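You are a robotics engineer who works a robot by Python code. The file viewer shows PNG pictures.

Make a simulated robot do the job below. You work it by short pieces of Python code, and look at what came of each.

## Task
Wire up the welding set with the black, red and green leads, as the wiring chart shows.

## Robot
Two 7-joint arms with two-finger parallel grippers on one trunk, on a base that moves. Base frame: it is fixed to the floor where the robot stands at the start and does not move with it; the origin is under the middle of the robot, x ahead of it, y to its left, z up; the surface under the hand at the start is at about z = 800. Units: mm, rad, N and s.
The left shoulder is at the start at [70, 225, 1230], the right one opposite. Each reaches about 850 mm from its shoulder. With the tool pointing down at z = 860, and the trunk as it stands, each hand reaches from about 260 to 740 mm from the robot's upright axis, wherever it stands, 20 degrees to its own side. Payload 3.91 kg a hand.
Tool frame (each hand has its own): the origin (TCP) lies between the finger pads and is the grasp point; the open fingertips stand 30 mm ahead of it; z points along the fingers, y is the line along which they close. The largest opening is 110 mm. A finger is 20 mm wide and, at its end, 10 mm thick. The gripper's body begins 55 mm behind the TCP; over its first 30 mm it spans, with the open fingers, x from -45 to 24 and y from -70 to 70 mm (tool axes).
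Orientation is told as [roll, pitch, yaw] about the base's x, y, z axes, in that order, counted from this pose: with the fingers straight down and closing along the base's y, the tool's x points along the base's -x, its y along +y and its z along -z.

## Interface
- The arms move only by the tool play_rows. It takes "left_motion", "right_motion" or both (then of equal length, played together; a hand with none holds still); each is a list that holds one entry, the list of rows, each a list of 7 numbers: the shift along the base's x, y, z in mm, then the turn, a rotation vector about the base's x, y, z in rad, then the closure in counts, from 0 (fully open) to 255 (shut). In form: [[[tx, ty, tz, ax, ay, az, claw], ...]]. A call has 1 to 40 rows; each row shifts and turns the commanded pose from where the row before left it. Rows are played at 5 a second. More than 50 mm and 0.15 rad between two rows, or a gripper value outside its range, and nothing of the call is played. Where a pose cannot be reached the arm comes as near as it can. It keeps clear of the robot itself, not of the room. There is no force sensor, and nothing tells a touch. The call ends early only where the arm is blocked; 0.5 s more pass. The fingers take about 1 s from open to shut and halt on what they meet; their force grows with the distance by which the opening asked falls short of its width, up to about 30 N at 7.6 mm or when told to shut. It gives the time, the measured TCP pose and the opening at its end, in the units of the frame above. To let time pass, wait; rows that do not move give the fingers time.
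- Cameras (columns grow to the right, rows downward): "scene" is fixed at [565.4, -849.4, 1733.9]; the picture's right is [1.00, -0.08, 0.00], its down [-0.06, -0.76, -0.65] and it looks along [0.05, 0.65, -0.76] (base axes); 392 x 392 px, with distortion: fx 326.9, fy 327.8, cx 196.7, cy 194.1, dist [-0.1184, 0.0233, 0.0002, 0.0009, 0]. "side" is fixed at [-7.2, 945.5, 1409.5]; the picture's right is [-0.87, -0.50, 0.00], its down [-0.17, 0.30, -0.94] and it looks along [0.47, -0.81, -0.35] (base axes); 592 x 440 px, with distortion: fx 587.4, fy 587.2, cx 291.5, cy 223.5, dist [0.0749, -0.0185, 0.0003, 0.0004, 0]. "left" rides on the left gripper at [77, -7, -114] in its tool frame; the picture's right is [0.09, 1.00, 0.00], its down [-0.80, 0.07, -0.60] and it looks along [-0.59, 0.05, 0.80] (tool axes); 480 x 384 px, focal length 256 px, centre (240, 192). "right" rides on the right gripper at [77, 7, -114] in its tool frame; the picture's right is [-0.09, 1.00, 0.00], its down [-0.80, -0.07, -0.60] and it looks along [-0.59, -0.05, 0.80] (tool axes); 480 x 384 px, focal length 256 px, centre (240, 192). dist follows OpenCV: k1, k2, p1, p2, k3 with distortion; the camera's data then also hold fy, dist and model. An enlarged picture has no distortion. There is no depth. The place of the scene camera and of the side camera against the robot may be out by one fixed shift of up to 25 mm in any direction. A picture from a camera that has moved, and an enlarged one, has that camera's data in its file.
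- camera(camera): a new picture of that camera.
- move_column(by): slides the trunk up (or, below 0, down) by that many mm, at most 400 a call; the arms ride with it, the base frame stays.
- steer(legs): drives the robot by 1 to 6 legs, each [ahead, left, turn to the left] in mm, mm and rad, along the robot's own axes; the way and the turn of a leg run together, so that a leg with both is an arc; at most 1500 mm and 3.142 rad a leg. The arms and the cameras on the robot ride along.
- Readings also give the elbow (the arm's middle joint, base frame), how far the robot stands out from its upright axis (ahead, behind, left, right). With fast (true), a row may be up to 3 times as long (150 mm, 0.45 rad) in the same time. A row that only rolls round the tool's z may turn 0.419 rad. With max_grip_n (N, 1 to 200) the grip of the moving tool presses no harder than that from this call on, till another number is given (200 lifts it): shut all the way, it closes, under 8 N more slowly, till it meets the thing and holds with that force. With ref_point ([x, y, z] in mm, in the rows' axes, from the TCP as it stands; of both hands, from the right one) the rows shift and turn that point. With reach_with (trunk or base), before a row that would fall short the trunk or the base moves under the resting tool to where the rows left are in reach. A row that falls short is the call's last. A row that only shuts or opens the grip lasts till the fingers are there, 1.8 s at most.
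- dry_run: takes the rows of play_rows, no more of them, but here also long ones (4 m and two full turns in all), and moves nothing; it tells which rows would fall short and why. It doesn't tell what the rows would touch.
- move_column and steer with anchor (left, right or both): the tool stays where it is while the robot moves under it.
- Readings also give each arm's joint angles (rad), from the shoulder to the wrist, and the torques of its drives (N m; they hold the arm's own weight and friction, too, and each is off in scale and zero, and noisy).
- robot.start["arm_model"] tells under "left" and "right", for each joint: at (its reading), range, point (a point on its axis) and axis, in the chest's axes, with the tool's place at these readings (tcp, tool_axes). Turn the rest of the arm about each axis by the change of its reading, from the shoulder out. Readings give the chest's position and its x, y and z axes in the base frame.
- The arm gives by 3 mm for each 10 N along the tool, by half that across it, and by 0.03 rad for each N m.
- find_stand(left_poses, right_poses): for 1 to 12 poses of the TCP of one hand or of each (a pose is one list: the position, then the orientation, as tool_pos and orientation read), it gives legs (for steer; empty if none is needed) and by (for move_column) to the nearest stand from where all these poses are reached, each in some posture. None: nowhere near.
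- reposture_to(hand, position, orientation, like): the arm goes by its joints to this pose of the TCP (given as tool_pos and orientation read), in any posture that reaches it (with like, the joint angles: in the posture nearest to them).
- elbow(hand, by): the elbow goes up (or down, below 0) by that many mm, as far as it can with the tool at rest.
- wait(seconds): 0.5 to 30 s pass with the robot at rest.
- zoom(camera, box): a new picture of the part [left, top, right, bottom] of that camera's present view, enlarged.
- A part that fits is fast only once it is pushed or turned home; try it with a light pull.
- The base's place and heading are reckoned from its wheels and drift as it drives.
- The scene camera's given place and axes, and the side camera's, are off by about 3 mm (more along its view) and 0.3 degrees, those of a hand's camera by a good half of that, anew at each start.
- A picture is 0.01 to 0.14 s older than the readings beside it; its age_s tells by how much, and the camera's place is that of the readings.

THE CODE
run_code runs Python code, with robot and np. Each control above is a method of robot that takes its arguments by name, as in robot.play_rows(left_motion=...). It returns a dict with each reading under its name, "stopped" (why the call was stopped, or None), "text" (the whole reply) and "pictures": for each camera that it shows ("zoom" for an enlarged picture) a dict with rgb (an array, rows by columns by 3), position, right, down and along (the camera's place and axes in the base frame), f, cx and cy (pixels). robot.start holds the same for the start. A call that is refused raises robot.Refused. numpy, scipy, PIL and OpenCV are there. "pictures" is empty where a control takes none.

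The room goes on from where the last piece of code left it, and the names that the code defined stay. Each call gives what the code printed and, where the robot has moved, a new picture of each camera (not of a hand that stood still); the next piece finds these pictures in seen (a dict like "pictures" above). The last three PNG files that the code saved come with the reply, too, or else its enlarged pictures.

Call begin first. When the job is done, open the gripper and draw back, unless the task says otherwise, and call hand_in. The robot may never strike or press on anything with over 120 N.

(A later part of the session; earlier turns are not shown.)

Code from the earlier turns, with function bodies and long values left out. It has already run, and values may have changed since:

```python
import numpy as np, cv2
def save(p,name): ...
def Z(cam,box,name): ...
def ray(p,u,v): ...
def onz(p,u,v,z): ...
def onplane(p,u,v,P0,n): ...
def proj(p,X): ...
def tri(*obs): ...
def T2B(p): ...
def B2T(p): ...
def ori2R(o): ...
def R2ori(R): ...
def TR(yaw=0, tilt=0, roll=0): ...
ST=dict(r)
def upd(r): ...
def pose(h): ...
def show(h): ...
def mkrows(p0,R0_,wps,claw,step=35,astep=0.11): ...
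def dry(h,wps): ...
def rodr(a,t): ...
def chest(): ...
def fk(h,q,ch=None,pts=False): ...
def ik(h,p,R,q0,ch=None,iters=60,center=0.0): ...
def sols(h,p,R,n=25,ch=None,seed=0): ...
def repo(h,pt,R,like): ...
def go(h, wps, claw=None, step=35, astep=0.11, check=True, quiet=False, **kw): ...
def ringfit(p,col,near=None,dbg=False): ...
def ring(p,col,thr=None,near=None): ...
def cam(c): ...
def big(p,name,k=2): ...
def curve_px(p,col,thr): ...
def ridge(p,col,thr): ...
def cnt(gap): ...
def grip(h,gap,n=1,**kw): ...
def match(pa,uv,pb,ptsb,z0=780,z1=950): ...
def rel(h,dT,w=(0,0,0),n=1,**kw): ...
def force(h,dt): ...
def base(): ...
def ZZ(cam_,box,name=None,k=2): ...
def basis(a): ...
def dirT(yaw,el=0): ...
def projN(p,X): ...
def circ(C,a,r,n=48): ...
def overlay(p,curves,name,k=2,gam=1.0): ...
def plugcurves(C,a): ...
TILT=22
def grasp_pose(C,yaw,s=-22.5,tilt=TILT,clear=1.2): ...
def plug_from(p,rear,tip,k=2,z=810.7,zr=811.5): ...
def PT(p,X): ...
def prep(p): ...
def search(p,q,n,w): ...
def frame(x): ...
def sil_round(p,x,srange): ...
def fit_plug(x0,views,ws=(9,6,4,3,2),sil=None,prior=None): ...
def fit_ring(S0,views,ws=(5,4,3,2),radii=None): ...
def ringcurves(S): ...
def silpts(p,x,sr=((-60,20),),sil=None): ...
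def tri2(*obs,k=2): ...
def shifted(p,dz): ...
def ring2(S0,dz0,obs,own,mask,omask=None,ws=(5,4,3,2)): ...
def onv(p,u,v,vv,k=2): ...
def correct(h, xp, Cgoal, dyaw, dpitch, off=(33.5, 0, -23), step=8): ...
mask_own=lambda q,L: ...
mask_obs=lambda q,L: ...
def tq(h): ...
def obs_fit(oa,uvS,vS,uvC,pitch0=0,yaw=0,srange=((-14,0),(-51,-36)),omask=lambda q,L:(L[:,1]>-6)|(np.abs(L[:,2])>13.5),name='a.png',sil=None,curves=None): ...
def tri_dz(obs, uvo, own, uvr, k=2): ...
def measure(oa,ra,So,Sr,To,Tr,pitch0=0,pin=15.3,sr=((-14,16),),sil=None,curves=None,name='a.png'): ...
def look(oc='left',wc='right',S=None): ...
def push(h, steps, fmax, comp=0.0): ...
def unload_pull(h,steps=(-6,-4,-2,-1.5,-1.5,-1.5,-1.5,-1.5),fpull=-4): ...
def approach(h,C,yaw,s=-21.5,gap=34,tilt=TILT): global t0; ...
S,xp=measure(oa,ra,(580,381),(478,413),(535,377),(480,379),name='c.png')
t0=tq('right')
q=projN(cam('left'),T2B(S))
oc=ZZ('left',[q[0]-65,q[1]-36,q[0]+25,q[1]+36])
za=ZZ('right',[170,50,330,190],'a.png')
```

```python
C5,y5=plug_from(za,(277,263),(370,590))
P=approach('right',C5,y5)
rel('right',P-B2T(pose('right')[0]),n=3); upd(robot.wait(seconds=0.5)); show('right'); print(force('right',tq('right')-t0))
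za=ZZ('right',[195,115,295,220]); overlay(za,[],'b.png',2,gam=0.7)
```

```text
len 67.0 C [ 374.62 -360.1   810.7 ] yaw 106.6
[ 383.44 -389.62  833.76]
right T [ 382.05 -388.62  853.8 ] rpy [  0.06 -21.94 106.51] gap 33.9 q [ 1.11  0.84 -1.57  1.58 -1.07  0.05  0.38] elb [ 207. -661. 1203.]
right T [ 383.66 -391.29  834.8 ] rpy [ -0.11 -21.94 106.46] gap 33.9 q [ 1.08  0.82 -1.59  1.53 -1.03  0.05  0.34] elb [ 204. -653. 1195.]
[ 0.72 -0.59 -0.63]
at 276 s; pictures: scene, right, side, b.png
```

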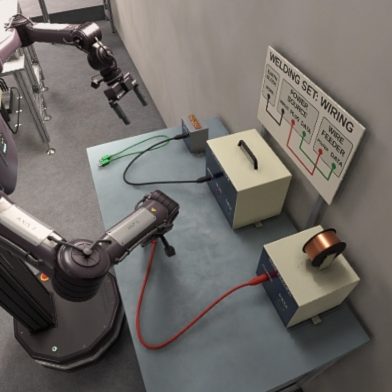

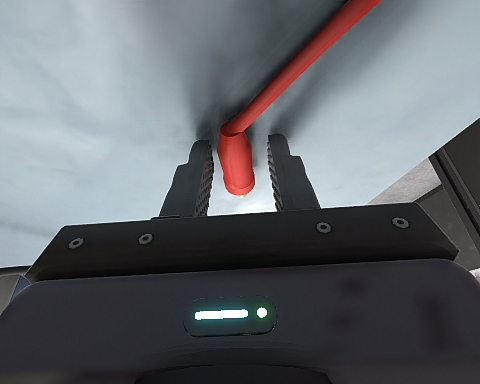

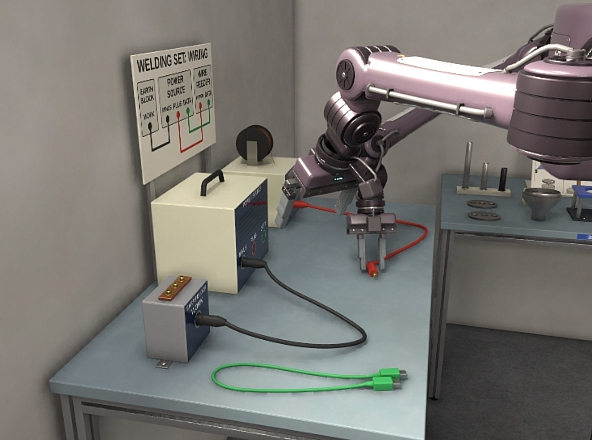

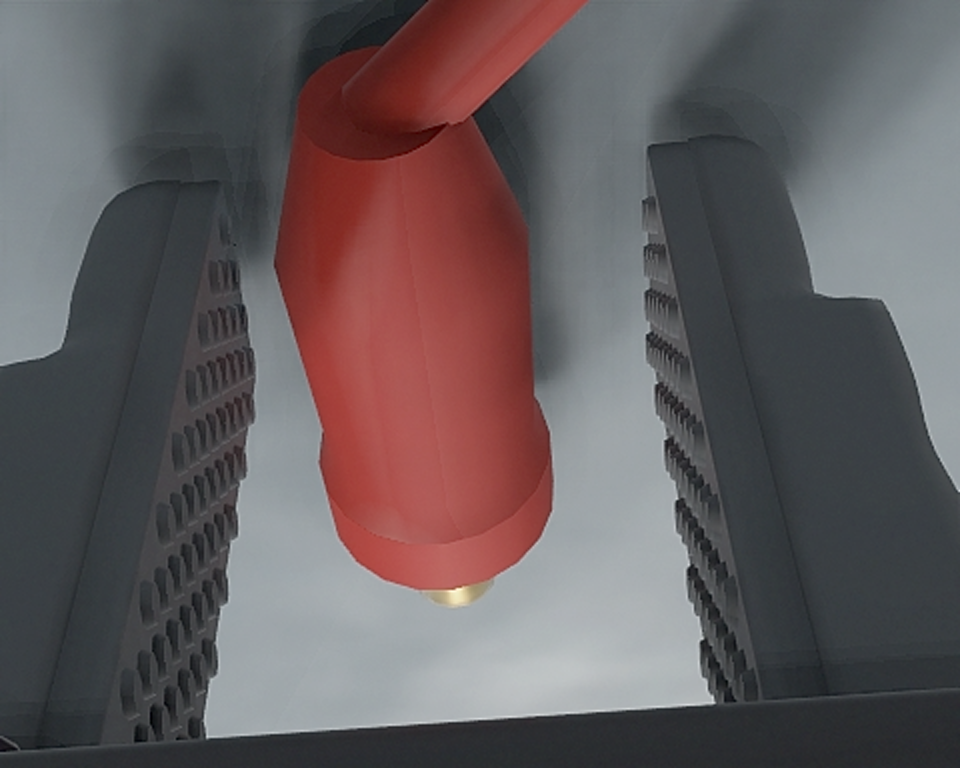

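```python
rel('right',2.8*dirT(y5-90)+2.5*dirT(y5)+[0,0,-0.7],n=2)
grip('right',0)
rel('right',[8,0,45],n=4)
go('right',[([440,-370,890],TR(70,TILT)),([510,-335,890],TR(30,TILT)),([570,-315,884],TR(0,21.5))],step=12,astep=0.06)
tgt=np.array([640,-315,858.])
Po=tgt-dirT(-60)*150+[0,0,48]; print(Po)
go('left',[([530,-140,1000],TR(-58,40)),(Po,TR(-60,38))],claw=0,step=25)
upd(robot.wait(seconds=0.5))
oa=ZZ('left',[165,145,275,225]); overlay(oa,[],'a.png',gam=0.6)
ra=ZZ('right',[195,115,295,220]); overlay(ra,[],'b.png',gam=0.55)
```

```text
right gap 20.1
right T [ 571.49 -313.85  882.4 ] rpy [ -0.23 -21.31   0.29] gap 20.1 q [ 1.08  0.33 -1.28  1.09 -1.07 -0.66  2.03] elb [ 271. -532. 1165.]
[ 565.  -185.1  906. ]
left T [ 564.59 -186.13  907.2 ] rpy [  0.34 -38.16 -60.39] gap 110.0 q [ 1.25  0.51 -1.65  1.24 -0.63  0.04  1.19] elb [ 269.  128. 1208.]
at 289 s; pictures: scene, right, left, side, a.png, b.png
```

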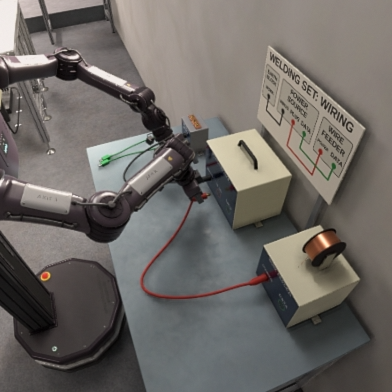

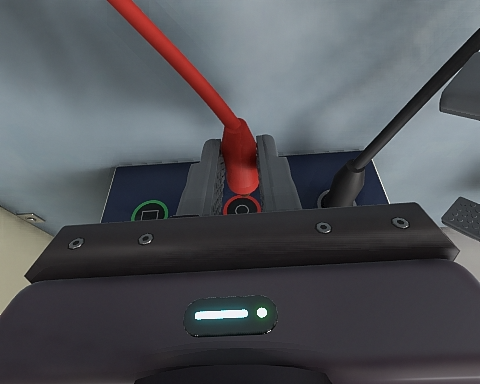

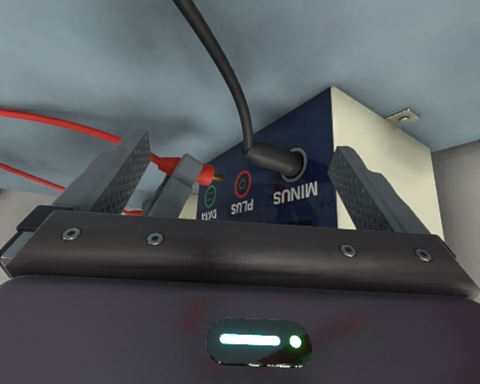

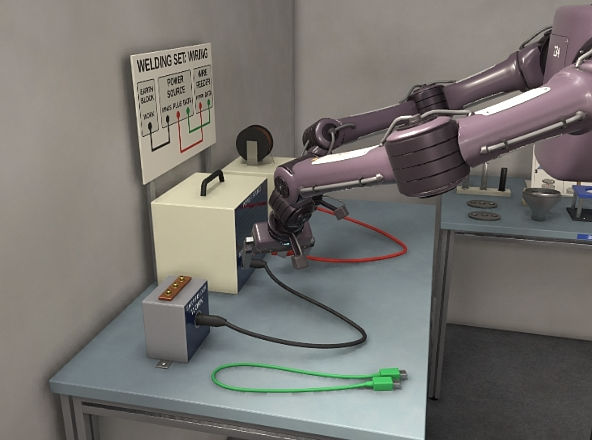

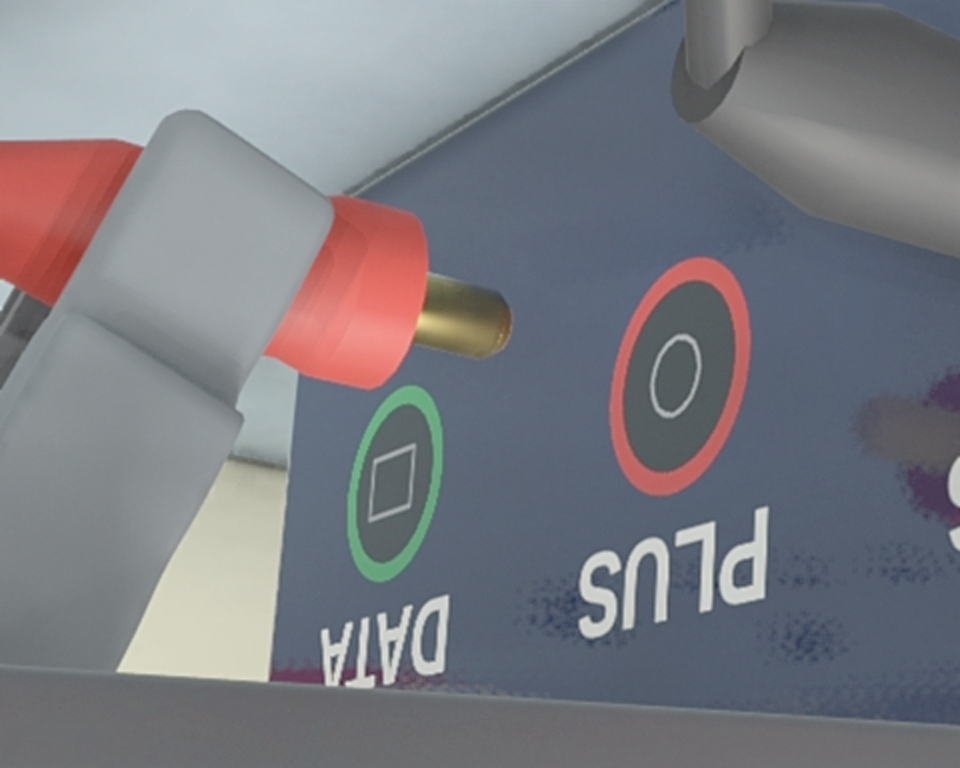

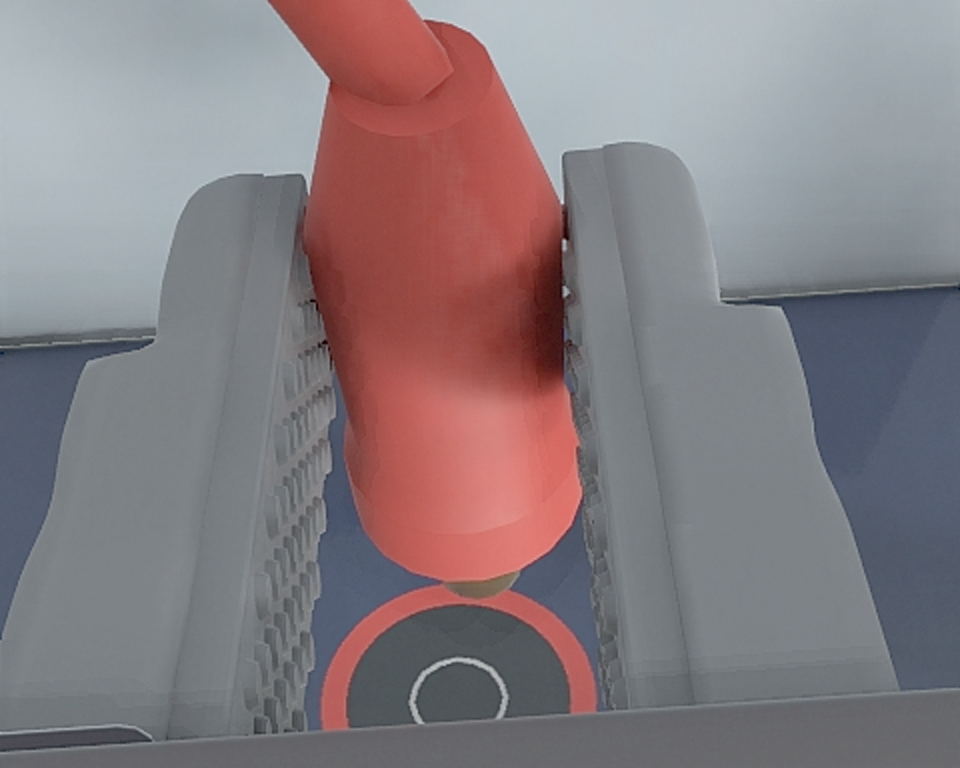

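```python
S,xp=measure(oa,ra,(675.5,376),(459.5,698),(496,325),(480,572),name='c.png')
xg=correct('right',xp,S-[20,0,0],-0.5,0.3-xp[4],off=(38,0,-23))
oa,ra=look(S=S)
```

```text
plug [ 611.16 -316.43  859.66    0.      0.83] n [96] med 0.32
S [ 656.72 -320.68  858.8 ] dz 4.7 3.8 picked tip-S [-30.72   4.25   0.74] fit tip-S [-30.26   4.25   1.08] pitch 0.83
right T [ 597.6  -319.71  882.1 ] rpy [ -0.   -20.63  -0.29] gap 20.1 q [ 1.13  0.27 -1.29  0.92 -1.05 -0.59  1.96] elb [ 282. -509. 1176.]
at 291 s; pictures: scene, right, side, c.png, a.png, b.png
```

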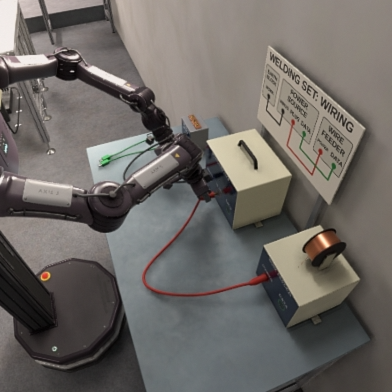

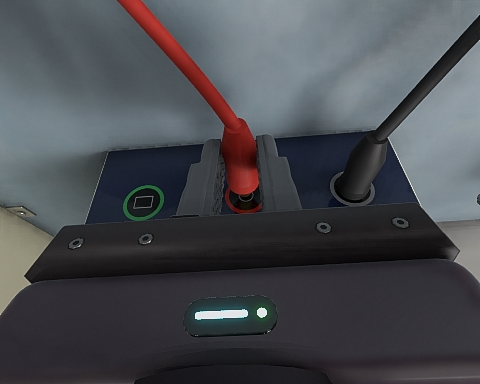

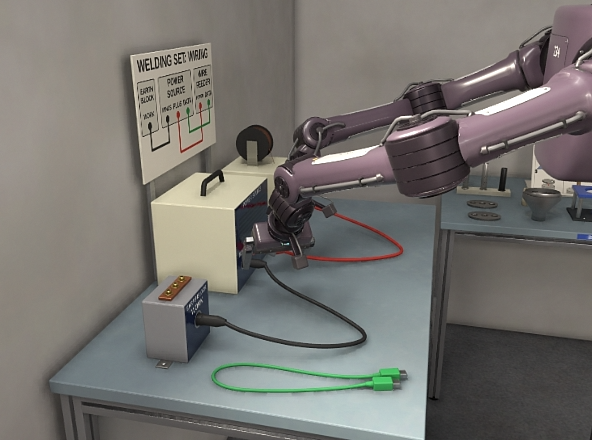

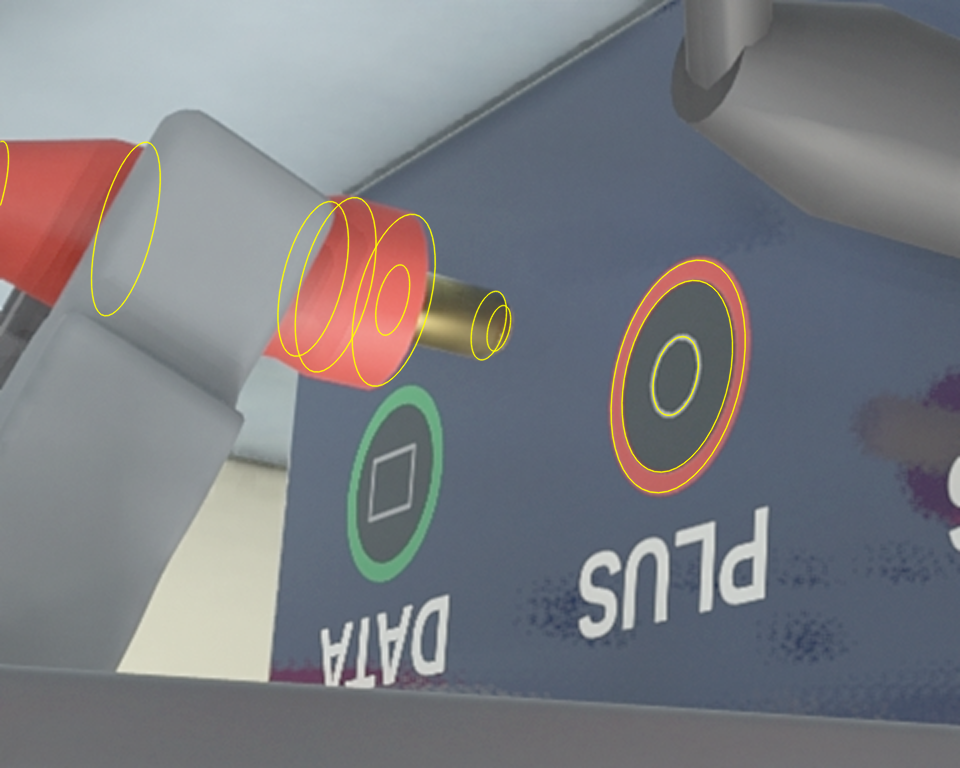

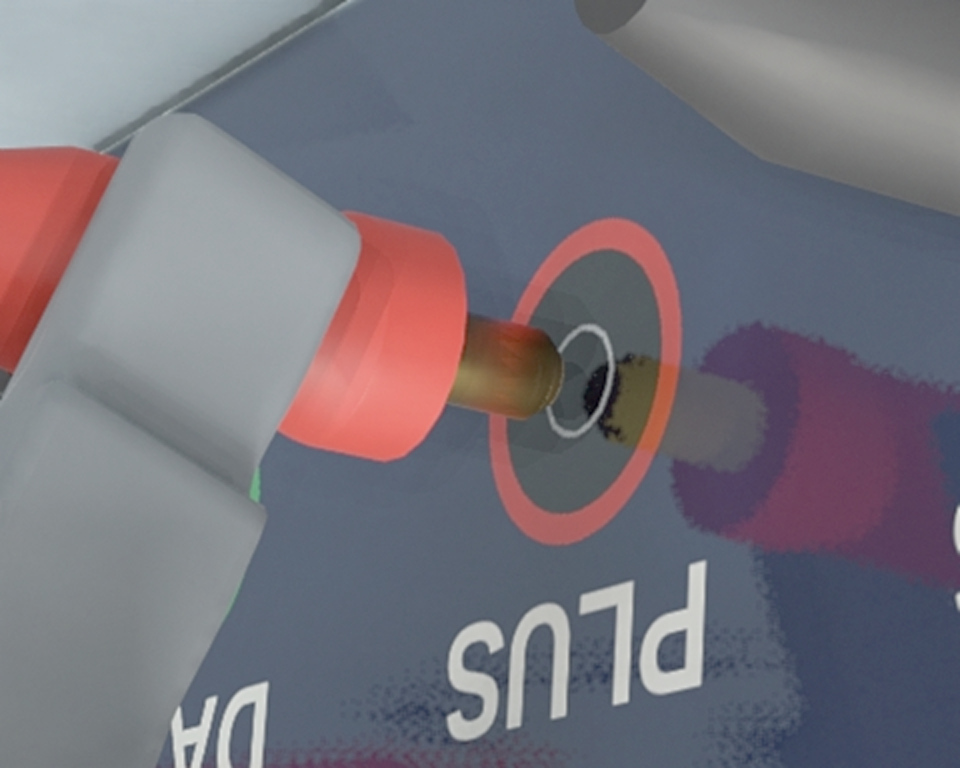

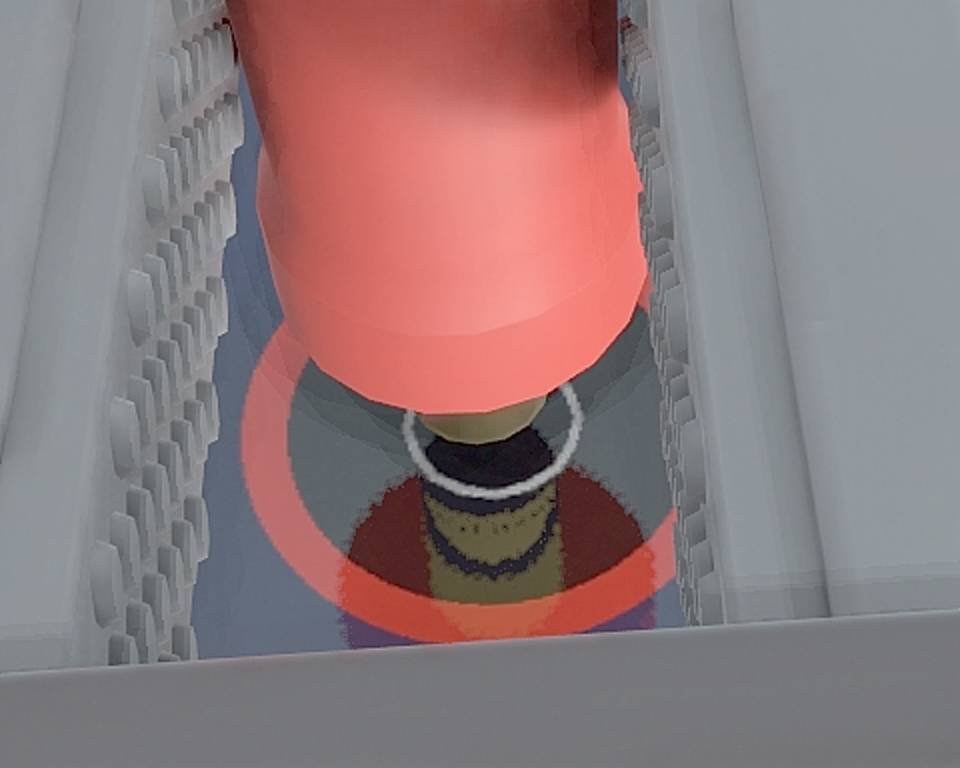

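```python
S,xp=measure(oa,ra,(579.5,381),(493,424),(541,376),(481,396),name='c.png')
e=S-(xp[:3]+15.3*dirT(*xp[3:5]))
rel('right',[1.5,e[1],e[2]+0.15],n=2); upd(robot.wait(seconds=0.5)); t0=tq('right')
push('right',[4,4,4,4,3],13)
oa,ra=look(S=S)
```

```text
plug [ 637.54 -320.59  859.12    0.      0.3 ] n [88] med 0.37
S [ 656.76 -320.08  858.7 ] dz 4.6 4.4 picked tip-S [-4.25 -0.51  0.28] fit tip-S [-3.92 -0.51  0.5 ] pitch 0.3
[ 601.78 -316.88  881.9 ] [  0.06 -20.51  -0.29] [-1.93 -0.18  1.91]
[ 602.87 -318.14  882.5 ] [ -0.   -20.4   -0.23] [ 7.64  2.15 -3.28]
[ 609.11 -319.26  881.5 ] [ -0.17 -20.51  -0.4 ] [ 2.52  1.41 -0.93]
[ 611.69 -318.98  883.  ] [ -0.23 -20.34  -0.4 ] [ 7.31  2.21 -1.4 ]
[ 612.3  -319.05  882.  ] [ -0.06 -20.34  -0.46] [14.78  3.69 -4.5 ]
at 297 s; pictures: scene, right, side, c.png, a.png, b.png
```

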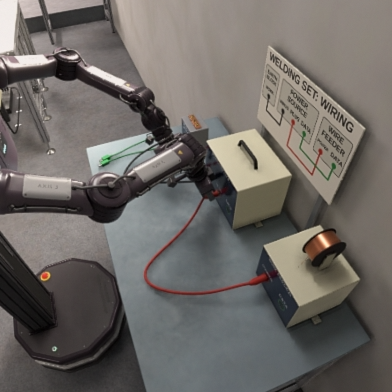

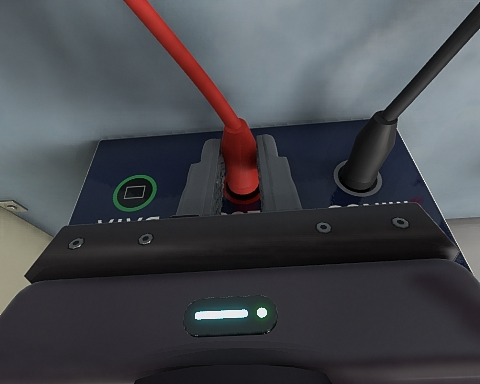

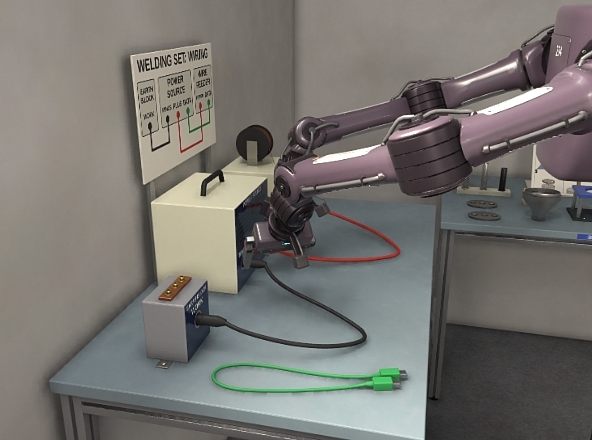

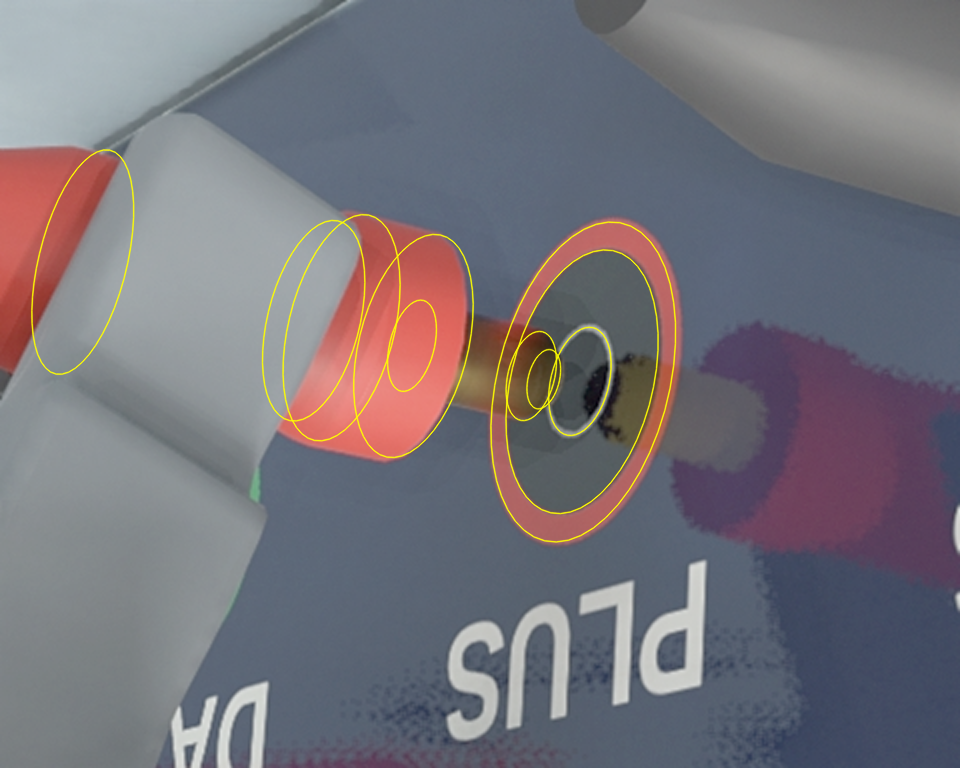

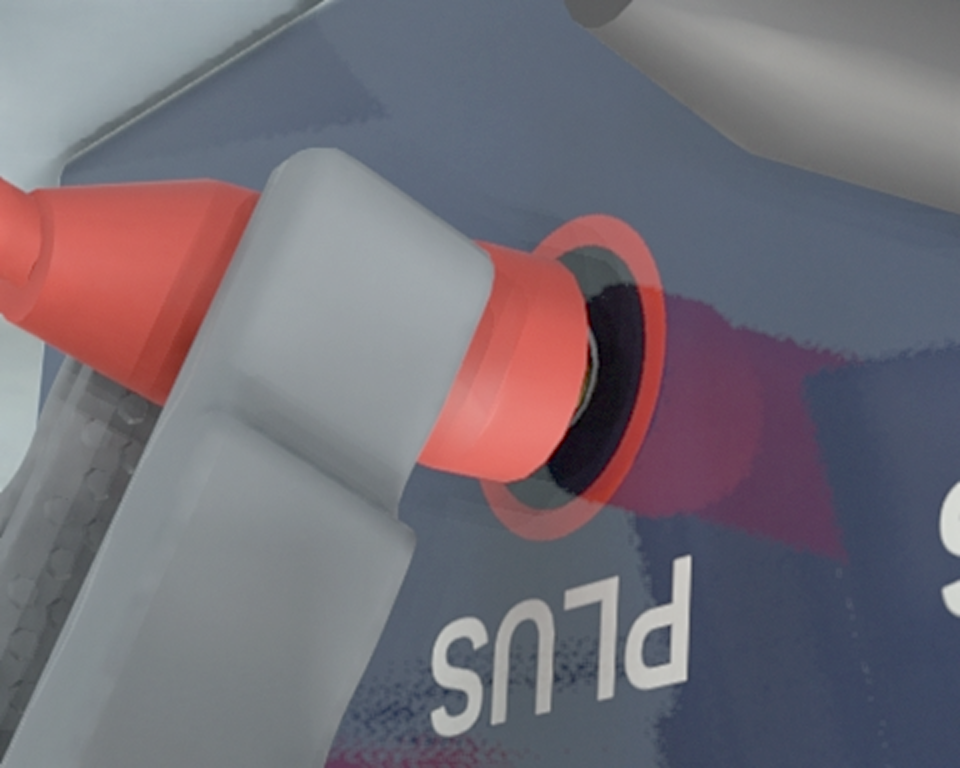

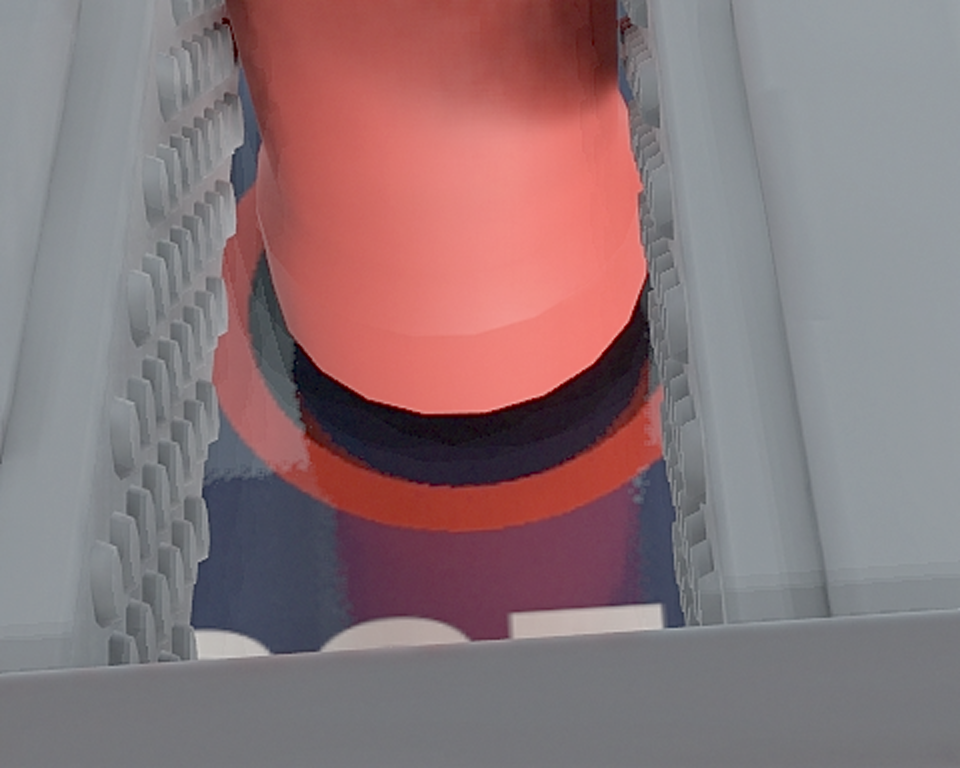

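```python
rel('right',[2,0,-0.3],np.radians([0,-0.6,0]),n=2)
push('right',[2,2,2,2,2,2],28)
oa,ra=look(S=S)
```

```text
[ 616.16 -318.32  882.1 ] [ -0.29 -20.91  -0.57] [14.92  3.54 -4.18]
[ 616.67 -318.37  882.1 ] [ -0.29 -20.8   -0.57] [17.92  3.18 -4.19]
[ 616.64 -318.46  881.7 ] [ -0.29 -20.63  -0.46] [23.03  3.92 -4.29]
[ 616.67 -318.37  881.8 ] [ -0.34 -20.45  -0.52] [28.7   4.19 -4.95]
at 300 s; pictures: scene, right, side, a.png, b.png
```

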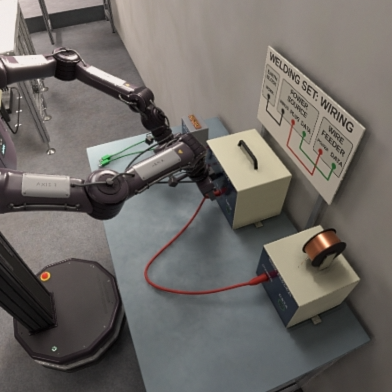

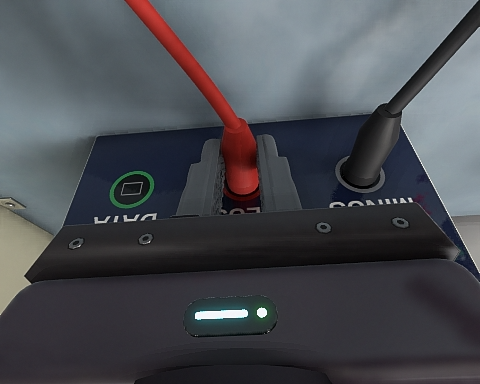

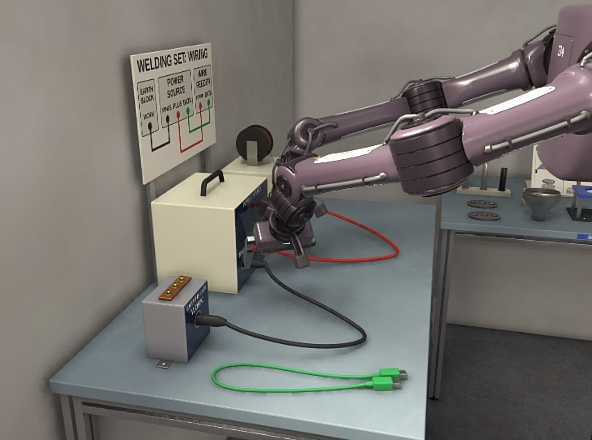

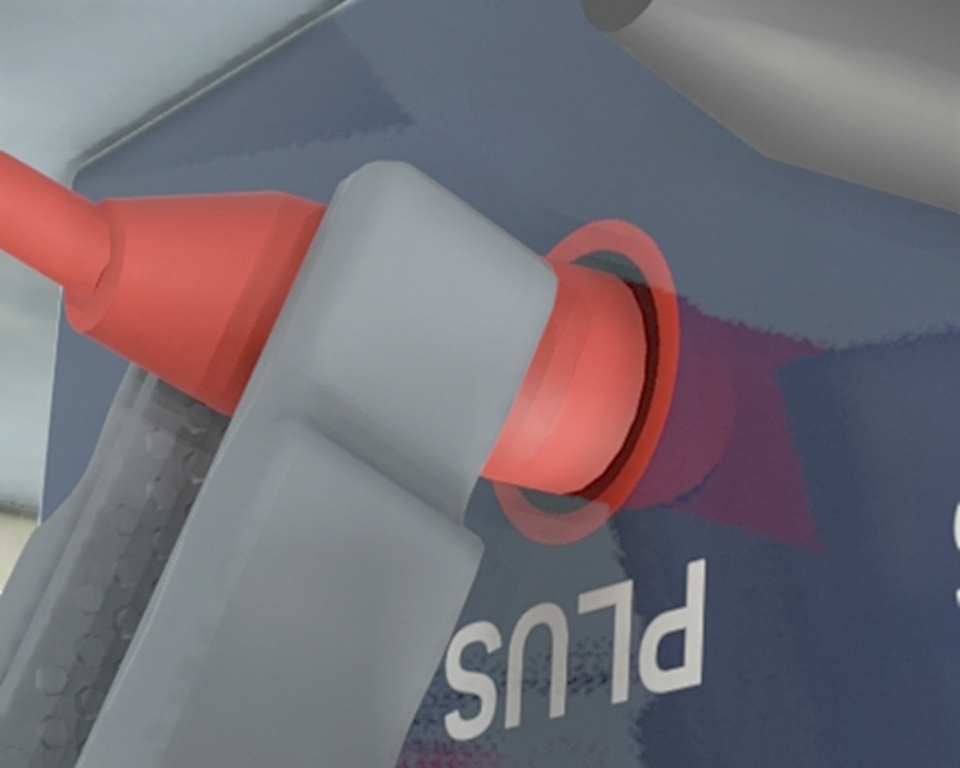

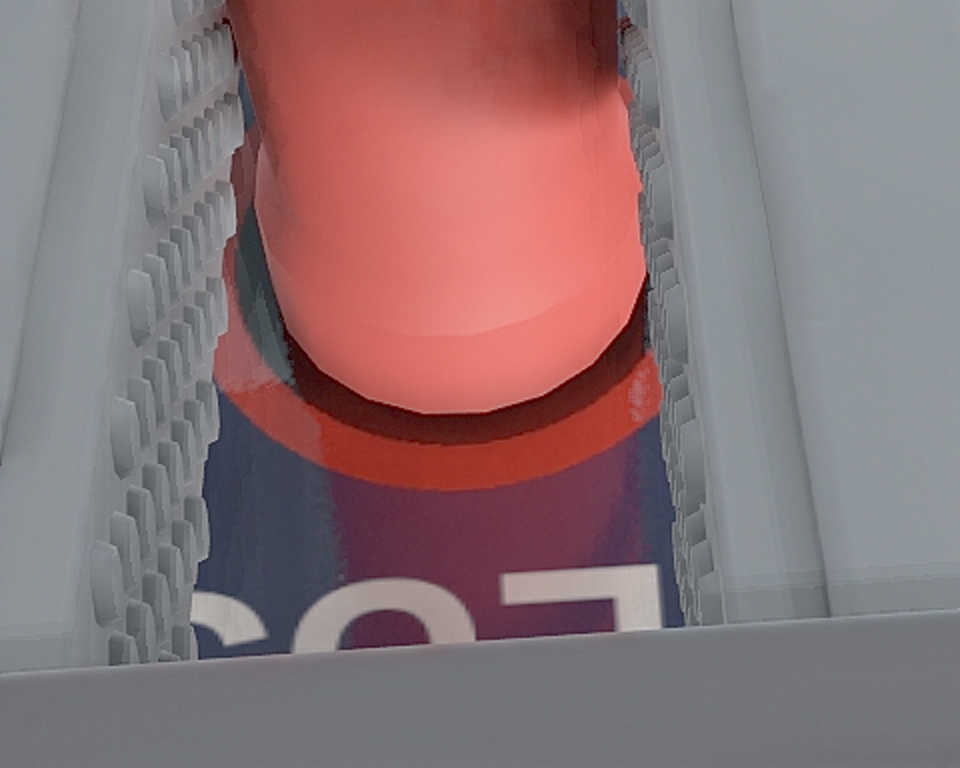

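```python
unload_pull('right',steps=(-6,-4,-2,-1.5,-1.5,-1.5,-1.5,-1.5))
rel('right',[3,0,0],n=2); print(force('right',tq('right')-t0))
grip('right',36)
rel('right',[-20,0,50],n=4); rel('right',[-50,-30,40],n=3); show('right')
q=projN(cam('left'),T2B(S)); oc=ZZ('left',[q[0]-65,q[1]-50,q[0]+75,q[1]+36]); overlay(oc,[],'b.png',1,gam=0.6)
go('left',[([530,-140,1000],TR(-58,40)),([450,0,1050],TR(-45,20))],step=30)
go('right',[([450,-480,1050],TR(0,20))])
b=Z('side',[120,180,450,430],'a.png')
```

```text
[ 616.7  -318.27  881.6 ] [15.7   3.77 -4.26]
[ 616.57 -318.34  881.4 ] [ 2.75  1.69 -0.01]
[ 616.38 -318.28  881.2 ] [-2.63  2.09  2.04]
[ 616.35 -318.38  881.2 ] [-5.5   2.19  1.37]
[-1.63  2.2   2.16]
right gap 36.1
right T [ 546.28 -348.62  970.9 ] rpy [  0.06 -21.43  -0.17] gap 36.1 q [ 1.18  0.49 -1.21  1.38 -1.37 -0.63  2.27] elb [ 264. -573. 1198.]
left T [ 451.96    2.64 1050.8 ] rpy [ -0.23 -20.05 -44.63] gap 110.0 q [ 1.54  1.08 -1.52  1.88 -1.25 -0.01  1.58] elb [ 170.  255. 1293.]
right T [ 447.62 -480.63 1049.7 ] rpy [  0.4  -20.28  -0.29] gap 36.1 q [ 1.67  1.07 -1.63  1.98 -1.34 -0.23  2.45] elb [ 171. -702. 1302.]
at 311 s; pictures: scene, right, left, side, b.png, a.png
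```

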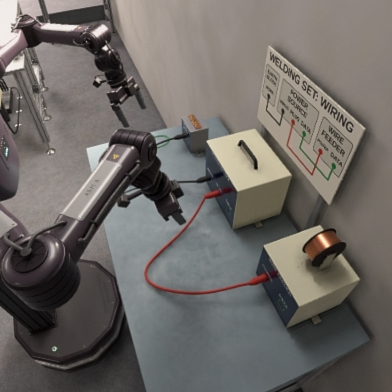

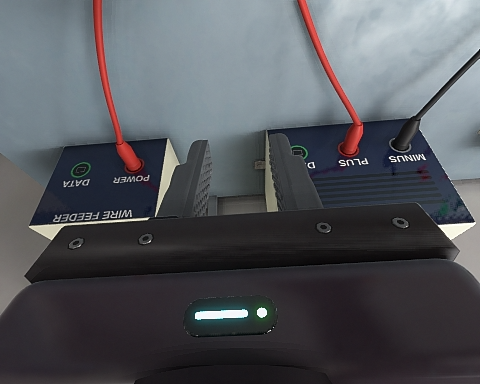

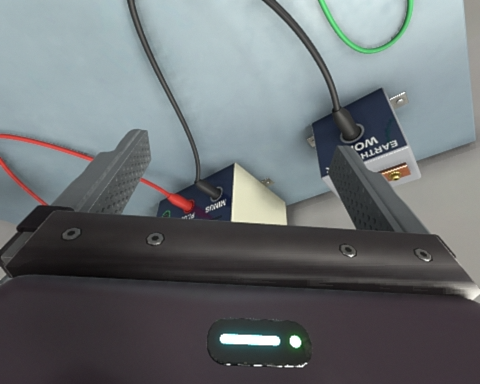

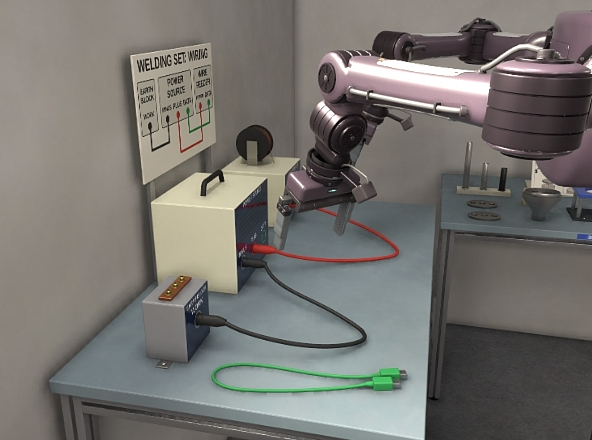

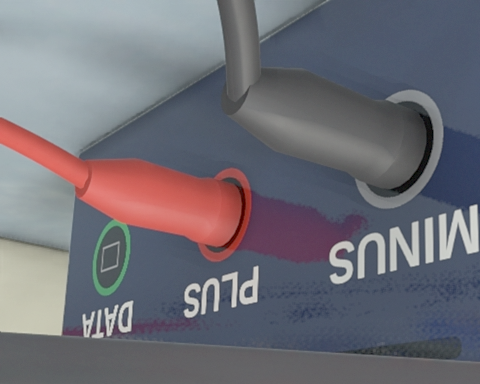

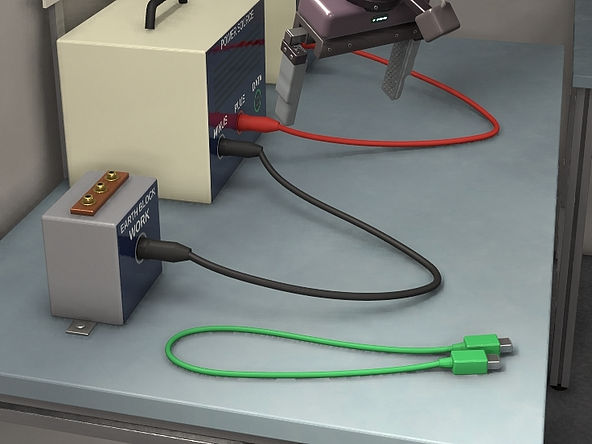

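```python
go('left',[([400,-20,1100],TR(-45,20))])
upd(robot.steer(legs=[[-40,480,0]])); print(base()); show('left'); show('right')
go('right',[([380,20,1000],TR(80,20)),([335,82,900],TR(170,TILT))],claw=cnt(70))
upd(robot.wait(seconds=0.5))
za=ZZ('right',[170,40,330,180],'a.png')
```

```text
left T [ 397.85  -21.59 1099.  ] rpy [ -0.11 -20.   -44.69] gap 110.0 q [ 1.78  1.14 -1.6   2.12 -1.32  0.08  1.8 ] elb [ 147.  264. 1323.]
(array([-101. ,  254.3]), 0.004, 1290.8)
left T [ 357.98  463.09 1099.4 ] rpy [  0.23 -19.77 -44.63] gap 110.0 q [ 1.78  1.14 -1.61  2.12 -1.32  0.08  1.81] elb [ 111.  746. 1324.]
right T [ 409.98    3.5  1050.  ] rpy [  0.23 -20.23   0.17] gap 36.1 q [ 1.67  1.07 -1.66  1.97 -1.33 -0.23  2.45] elb [ 135. -223. 1305.]
right T [334.25  84.44 899.9 ] rpy [  0.17 -22.23 169.89] gap 69.9 q [ 1.58  0.54 -2.08  1.49 -1.24  0.39 -0.47] elb [ 241. -106. 1288.]
at 322 s; pictures: scene, right, left, side, a.png
```

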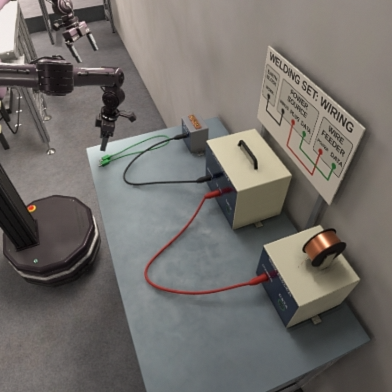

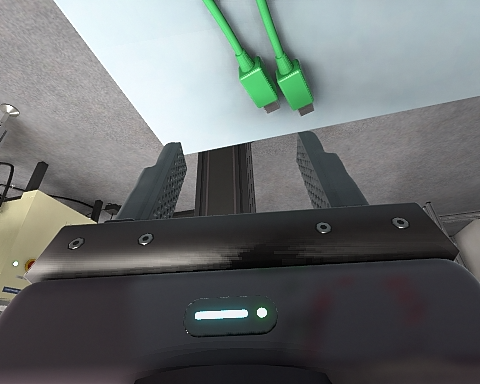

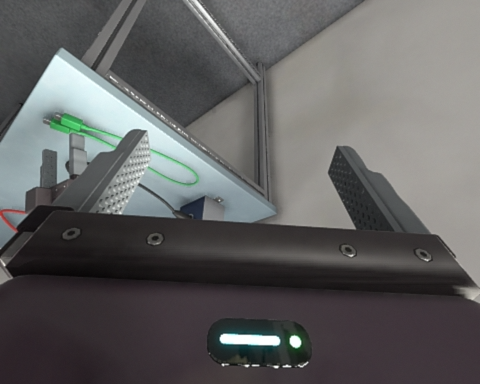

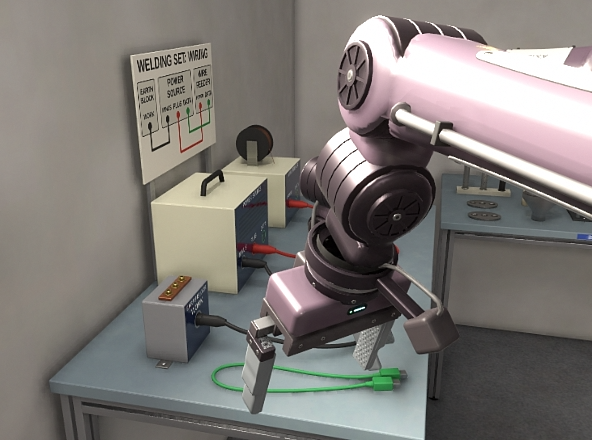

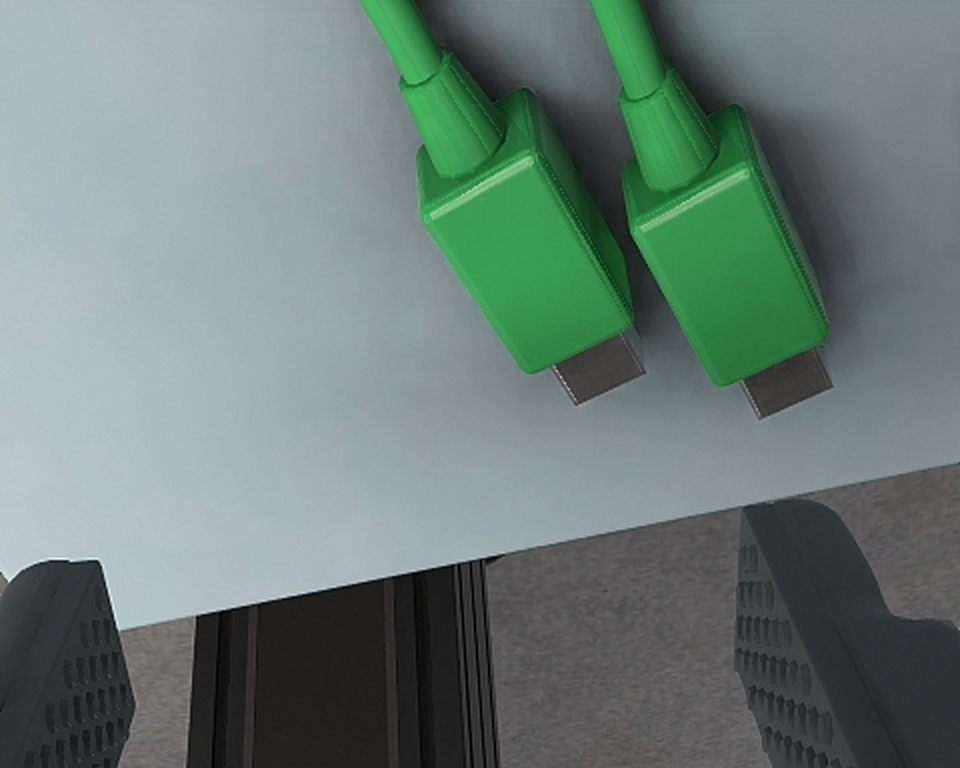

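```python
def box_from(p,cs,z=812,k=2):
    # corners of top face: rear-a, rear-b, front-b, front-a
    P=np.array([B2T(onz(p,u/k,v/k,z)) for u,v in cs]); d=(P[2]+P[3]-P[0]-P[1])/2
    yaw=np.degrees(np.arctan2(d[1],d[0])); M=P.mean(0)
    print('centre',M,'yaw',round(yaw,1),'len',np.linalg.norm(d).round(1),'w',np.linalg.norm(P[0]-P[1]).round(1),np.linalg.norm(P[2]-P[3]).round(1)); return M,yaw
Ma,ya=box_from(za,[(422,218),(537,152),(632,322),(527,376)])
Mb,yb=box_from(za,[(631,232),(750,164),(829,334),(718,388)])
yy=(ya%360+yb%360)/2; print((Mb-Ma)@dirT(yy),(Mb-Ma)@dirT(yy+90))
```

```text
centre [319.73  66.72 812.  ] yaw -164.5 len 30.4 w 17.0 17.0
centre [309.84  40.17 812.  ] yaw -163.0 len 31.4 w 16.9 17.2
16.916885425573074 22.727750946043958
at 322 s; pictures: none, as the robot has not moved
```

```python
M=(Ma+Mb)/2; M[2]=809
P=approach('right',M,yy,s=0,gap=56)
rel('right',P-B2T(pose('right')[0]),n=3); upd(robot.wait(seconds=0.5)); show('right'); print(force('right',tq('right')-t0))
za=ZZ('right',[170,100,320,220]); overlay(za,[],'b.png',2,gam=0.8)
zb=ZZ('side',[345,340,435,410],'c.png',1)
```

```text
[324.39  56.24 833.76]
right T [324.62  54.75 853.5 ] rpy [  -0.06  -22.23 -163.98] gap 55.8 q [ 1.55  0.44 -2.23  1.42 -1.2   0.32 -0.89] elb [ 250.  -79. 1277.]
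right T [324.2   55.08 832.8 ] rpy [   0.06  -22.12 -163.98] gap 55.8 q [ 1.5   0.41 -2.24  1.36 -1.17  0.31 -0.9 ] elb [ 251.  -71. 1262.]
[ 0.33 -0.35 -0.94]
at 326 s; pictures: scene, right, side, b.png, c.png
```

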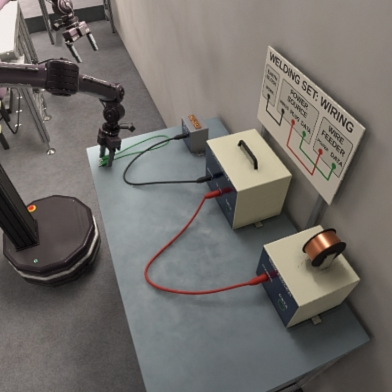

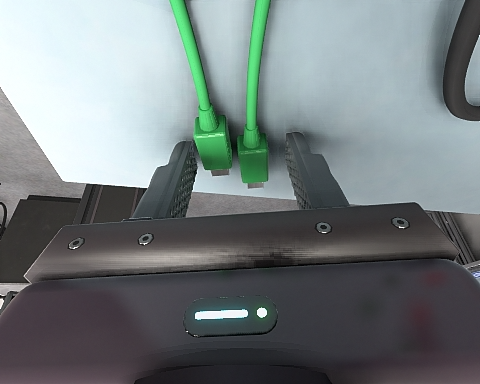

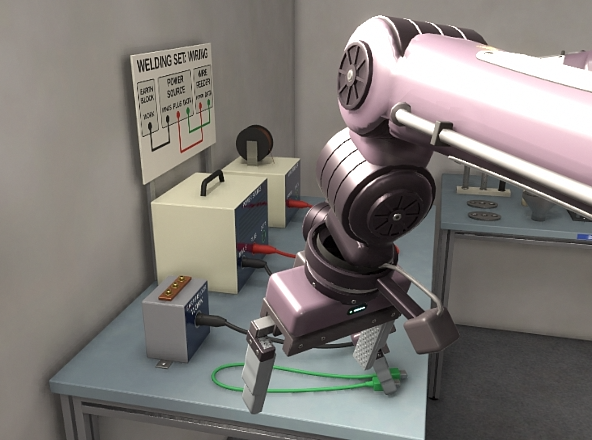

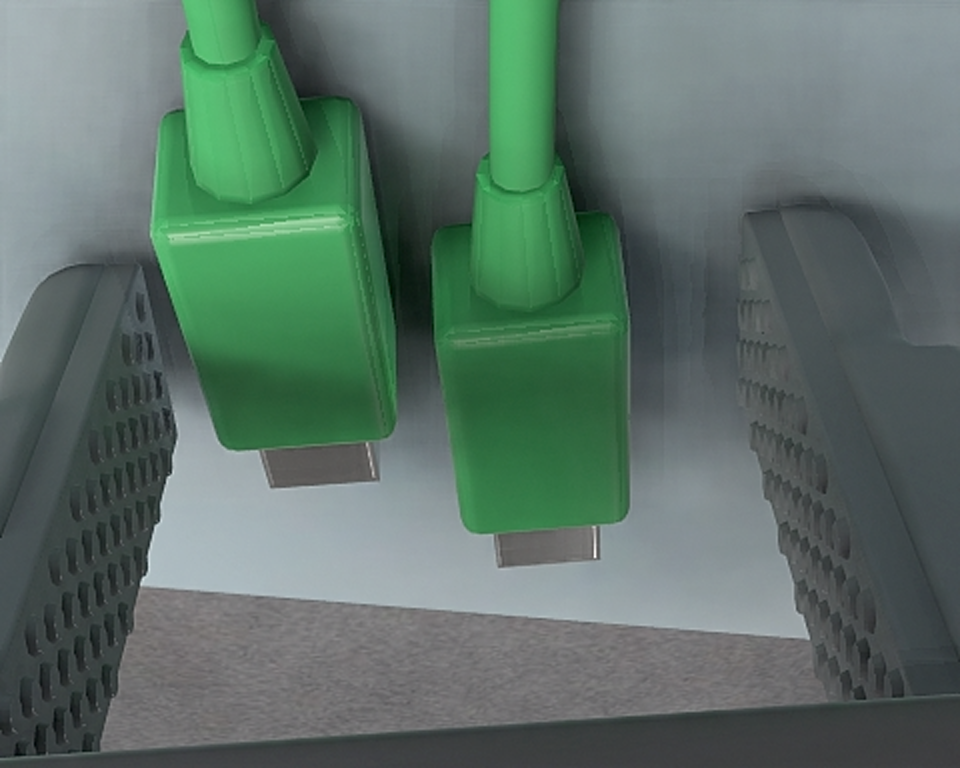

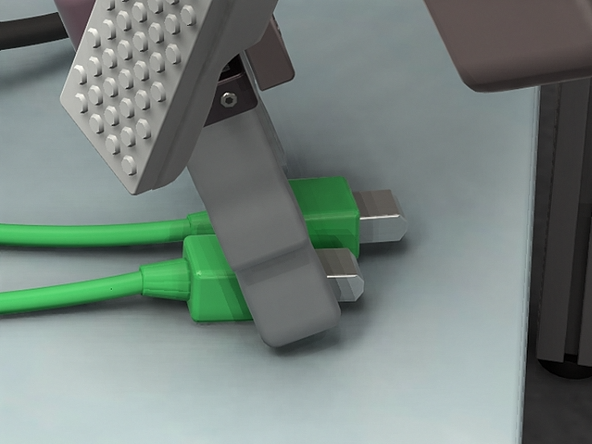

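```python
rel('right',4*dirT(yy-90)+[0,0,0.3],n=2)
grip('right',0,max_grip_n=22)
za=ZZ('right',[170,100,320,220]); overlay(za,[],'b.png',1,gam=0.8)
if ST['right_finger_gap']>30:
    rel('right',[10,0,110],n=8); show('right')
    za=ZZ('right',[170,100,320,220]); overlay(za,[],'c.png',1,gam=0.8)
```

```text
right gap 35.0
right T [333.52  60.15 944.  ] rpy [   0.06  -22.06 -163.87] gap 35.0 q [ 1.75  0.49 -2.19  1.56 -1.32  0.42 -0.86] elb [ 245.  -94. 1333.]
at 336 s; pictures: scene, right, side, b.png, c.png
```

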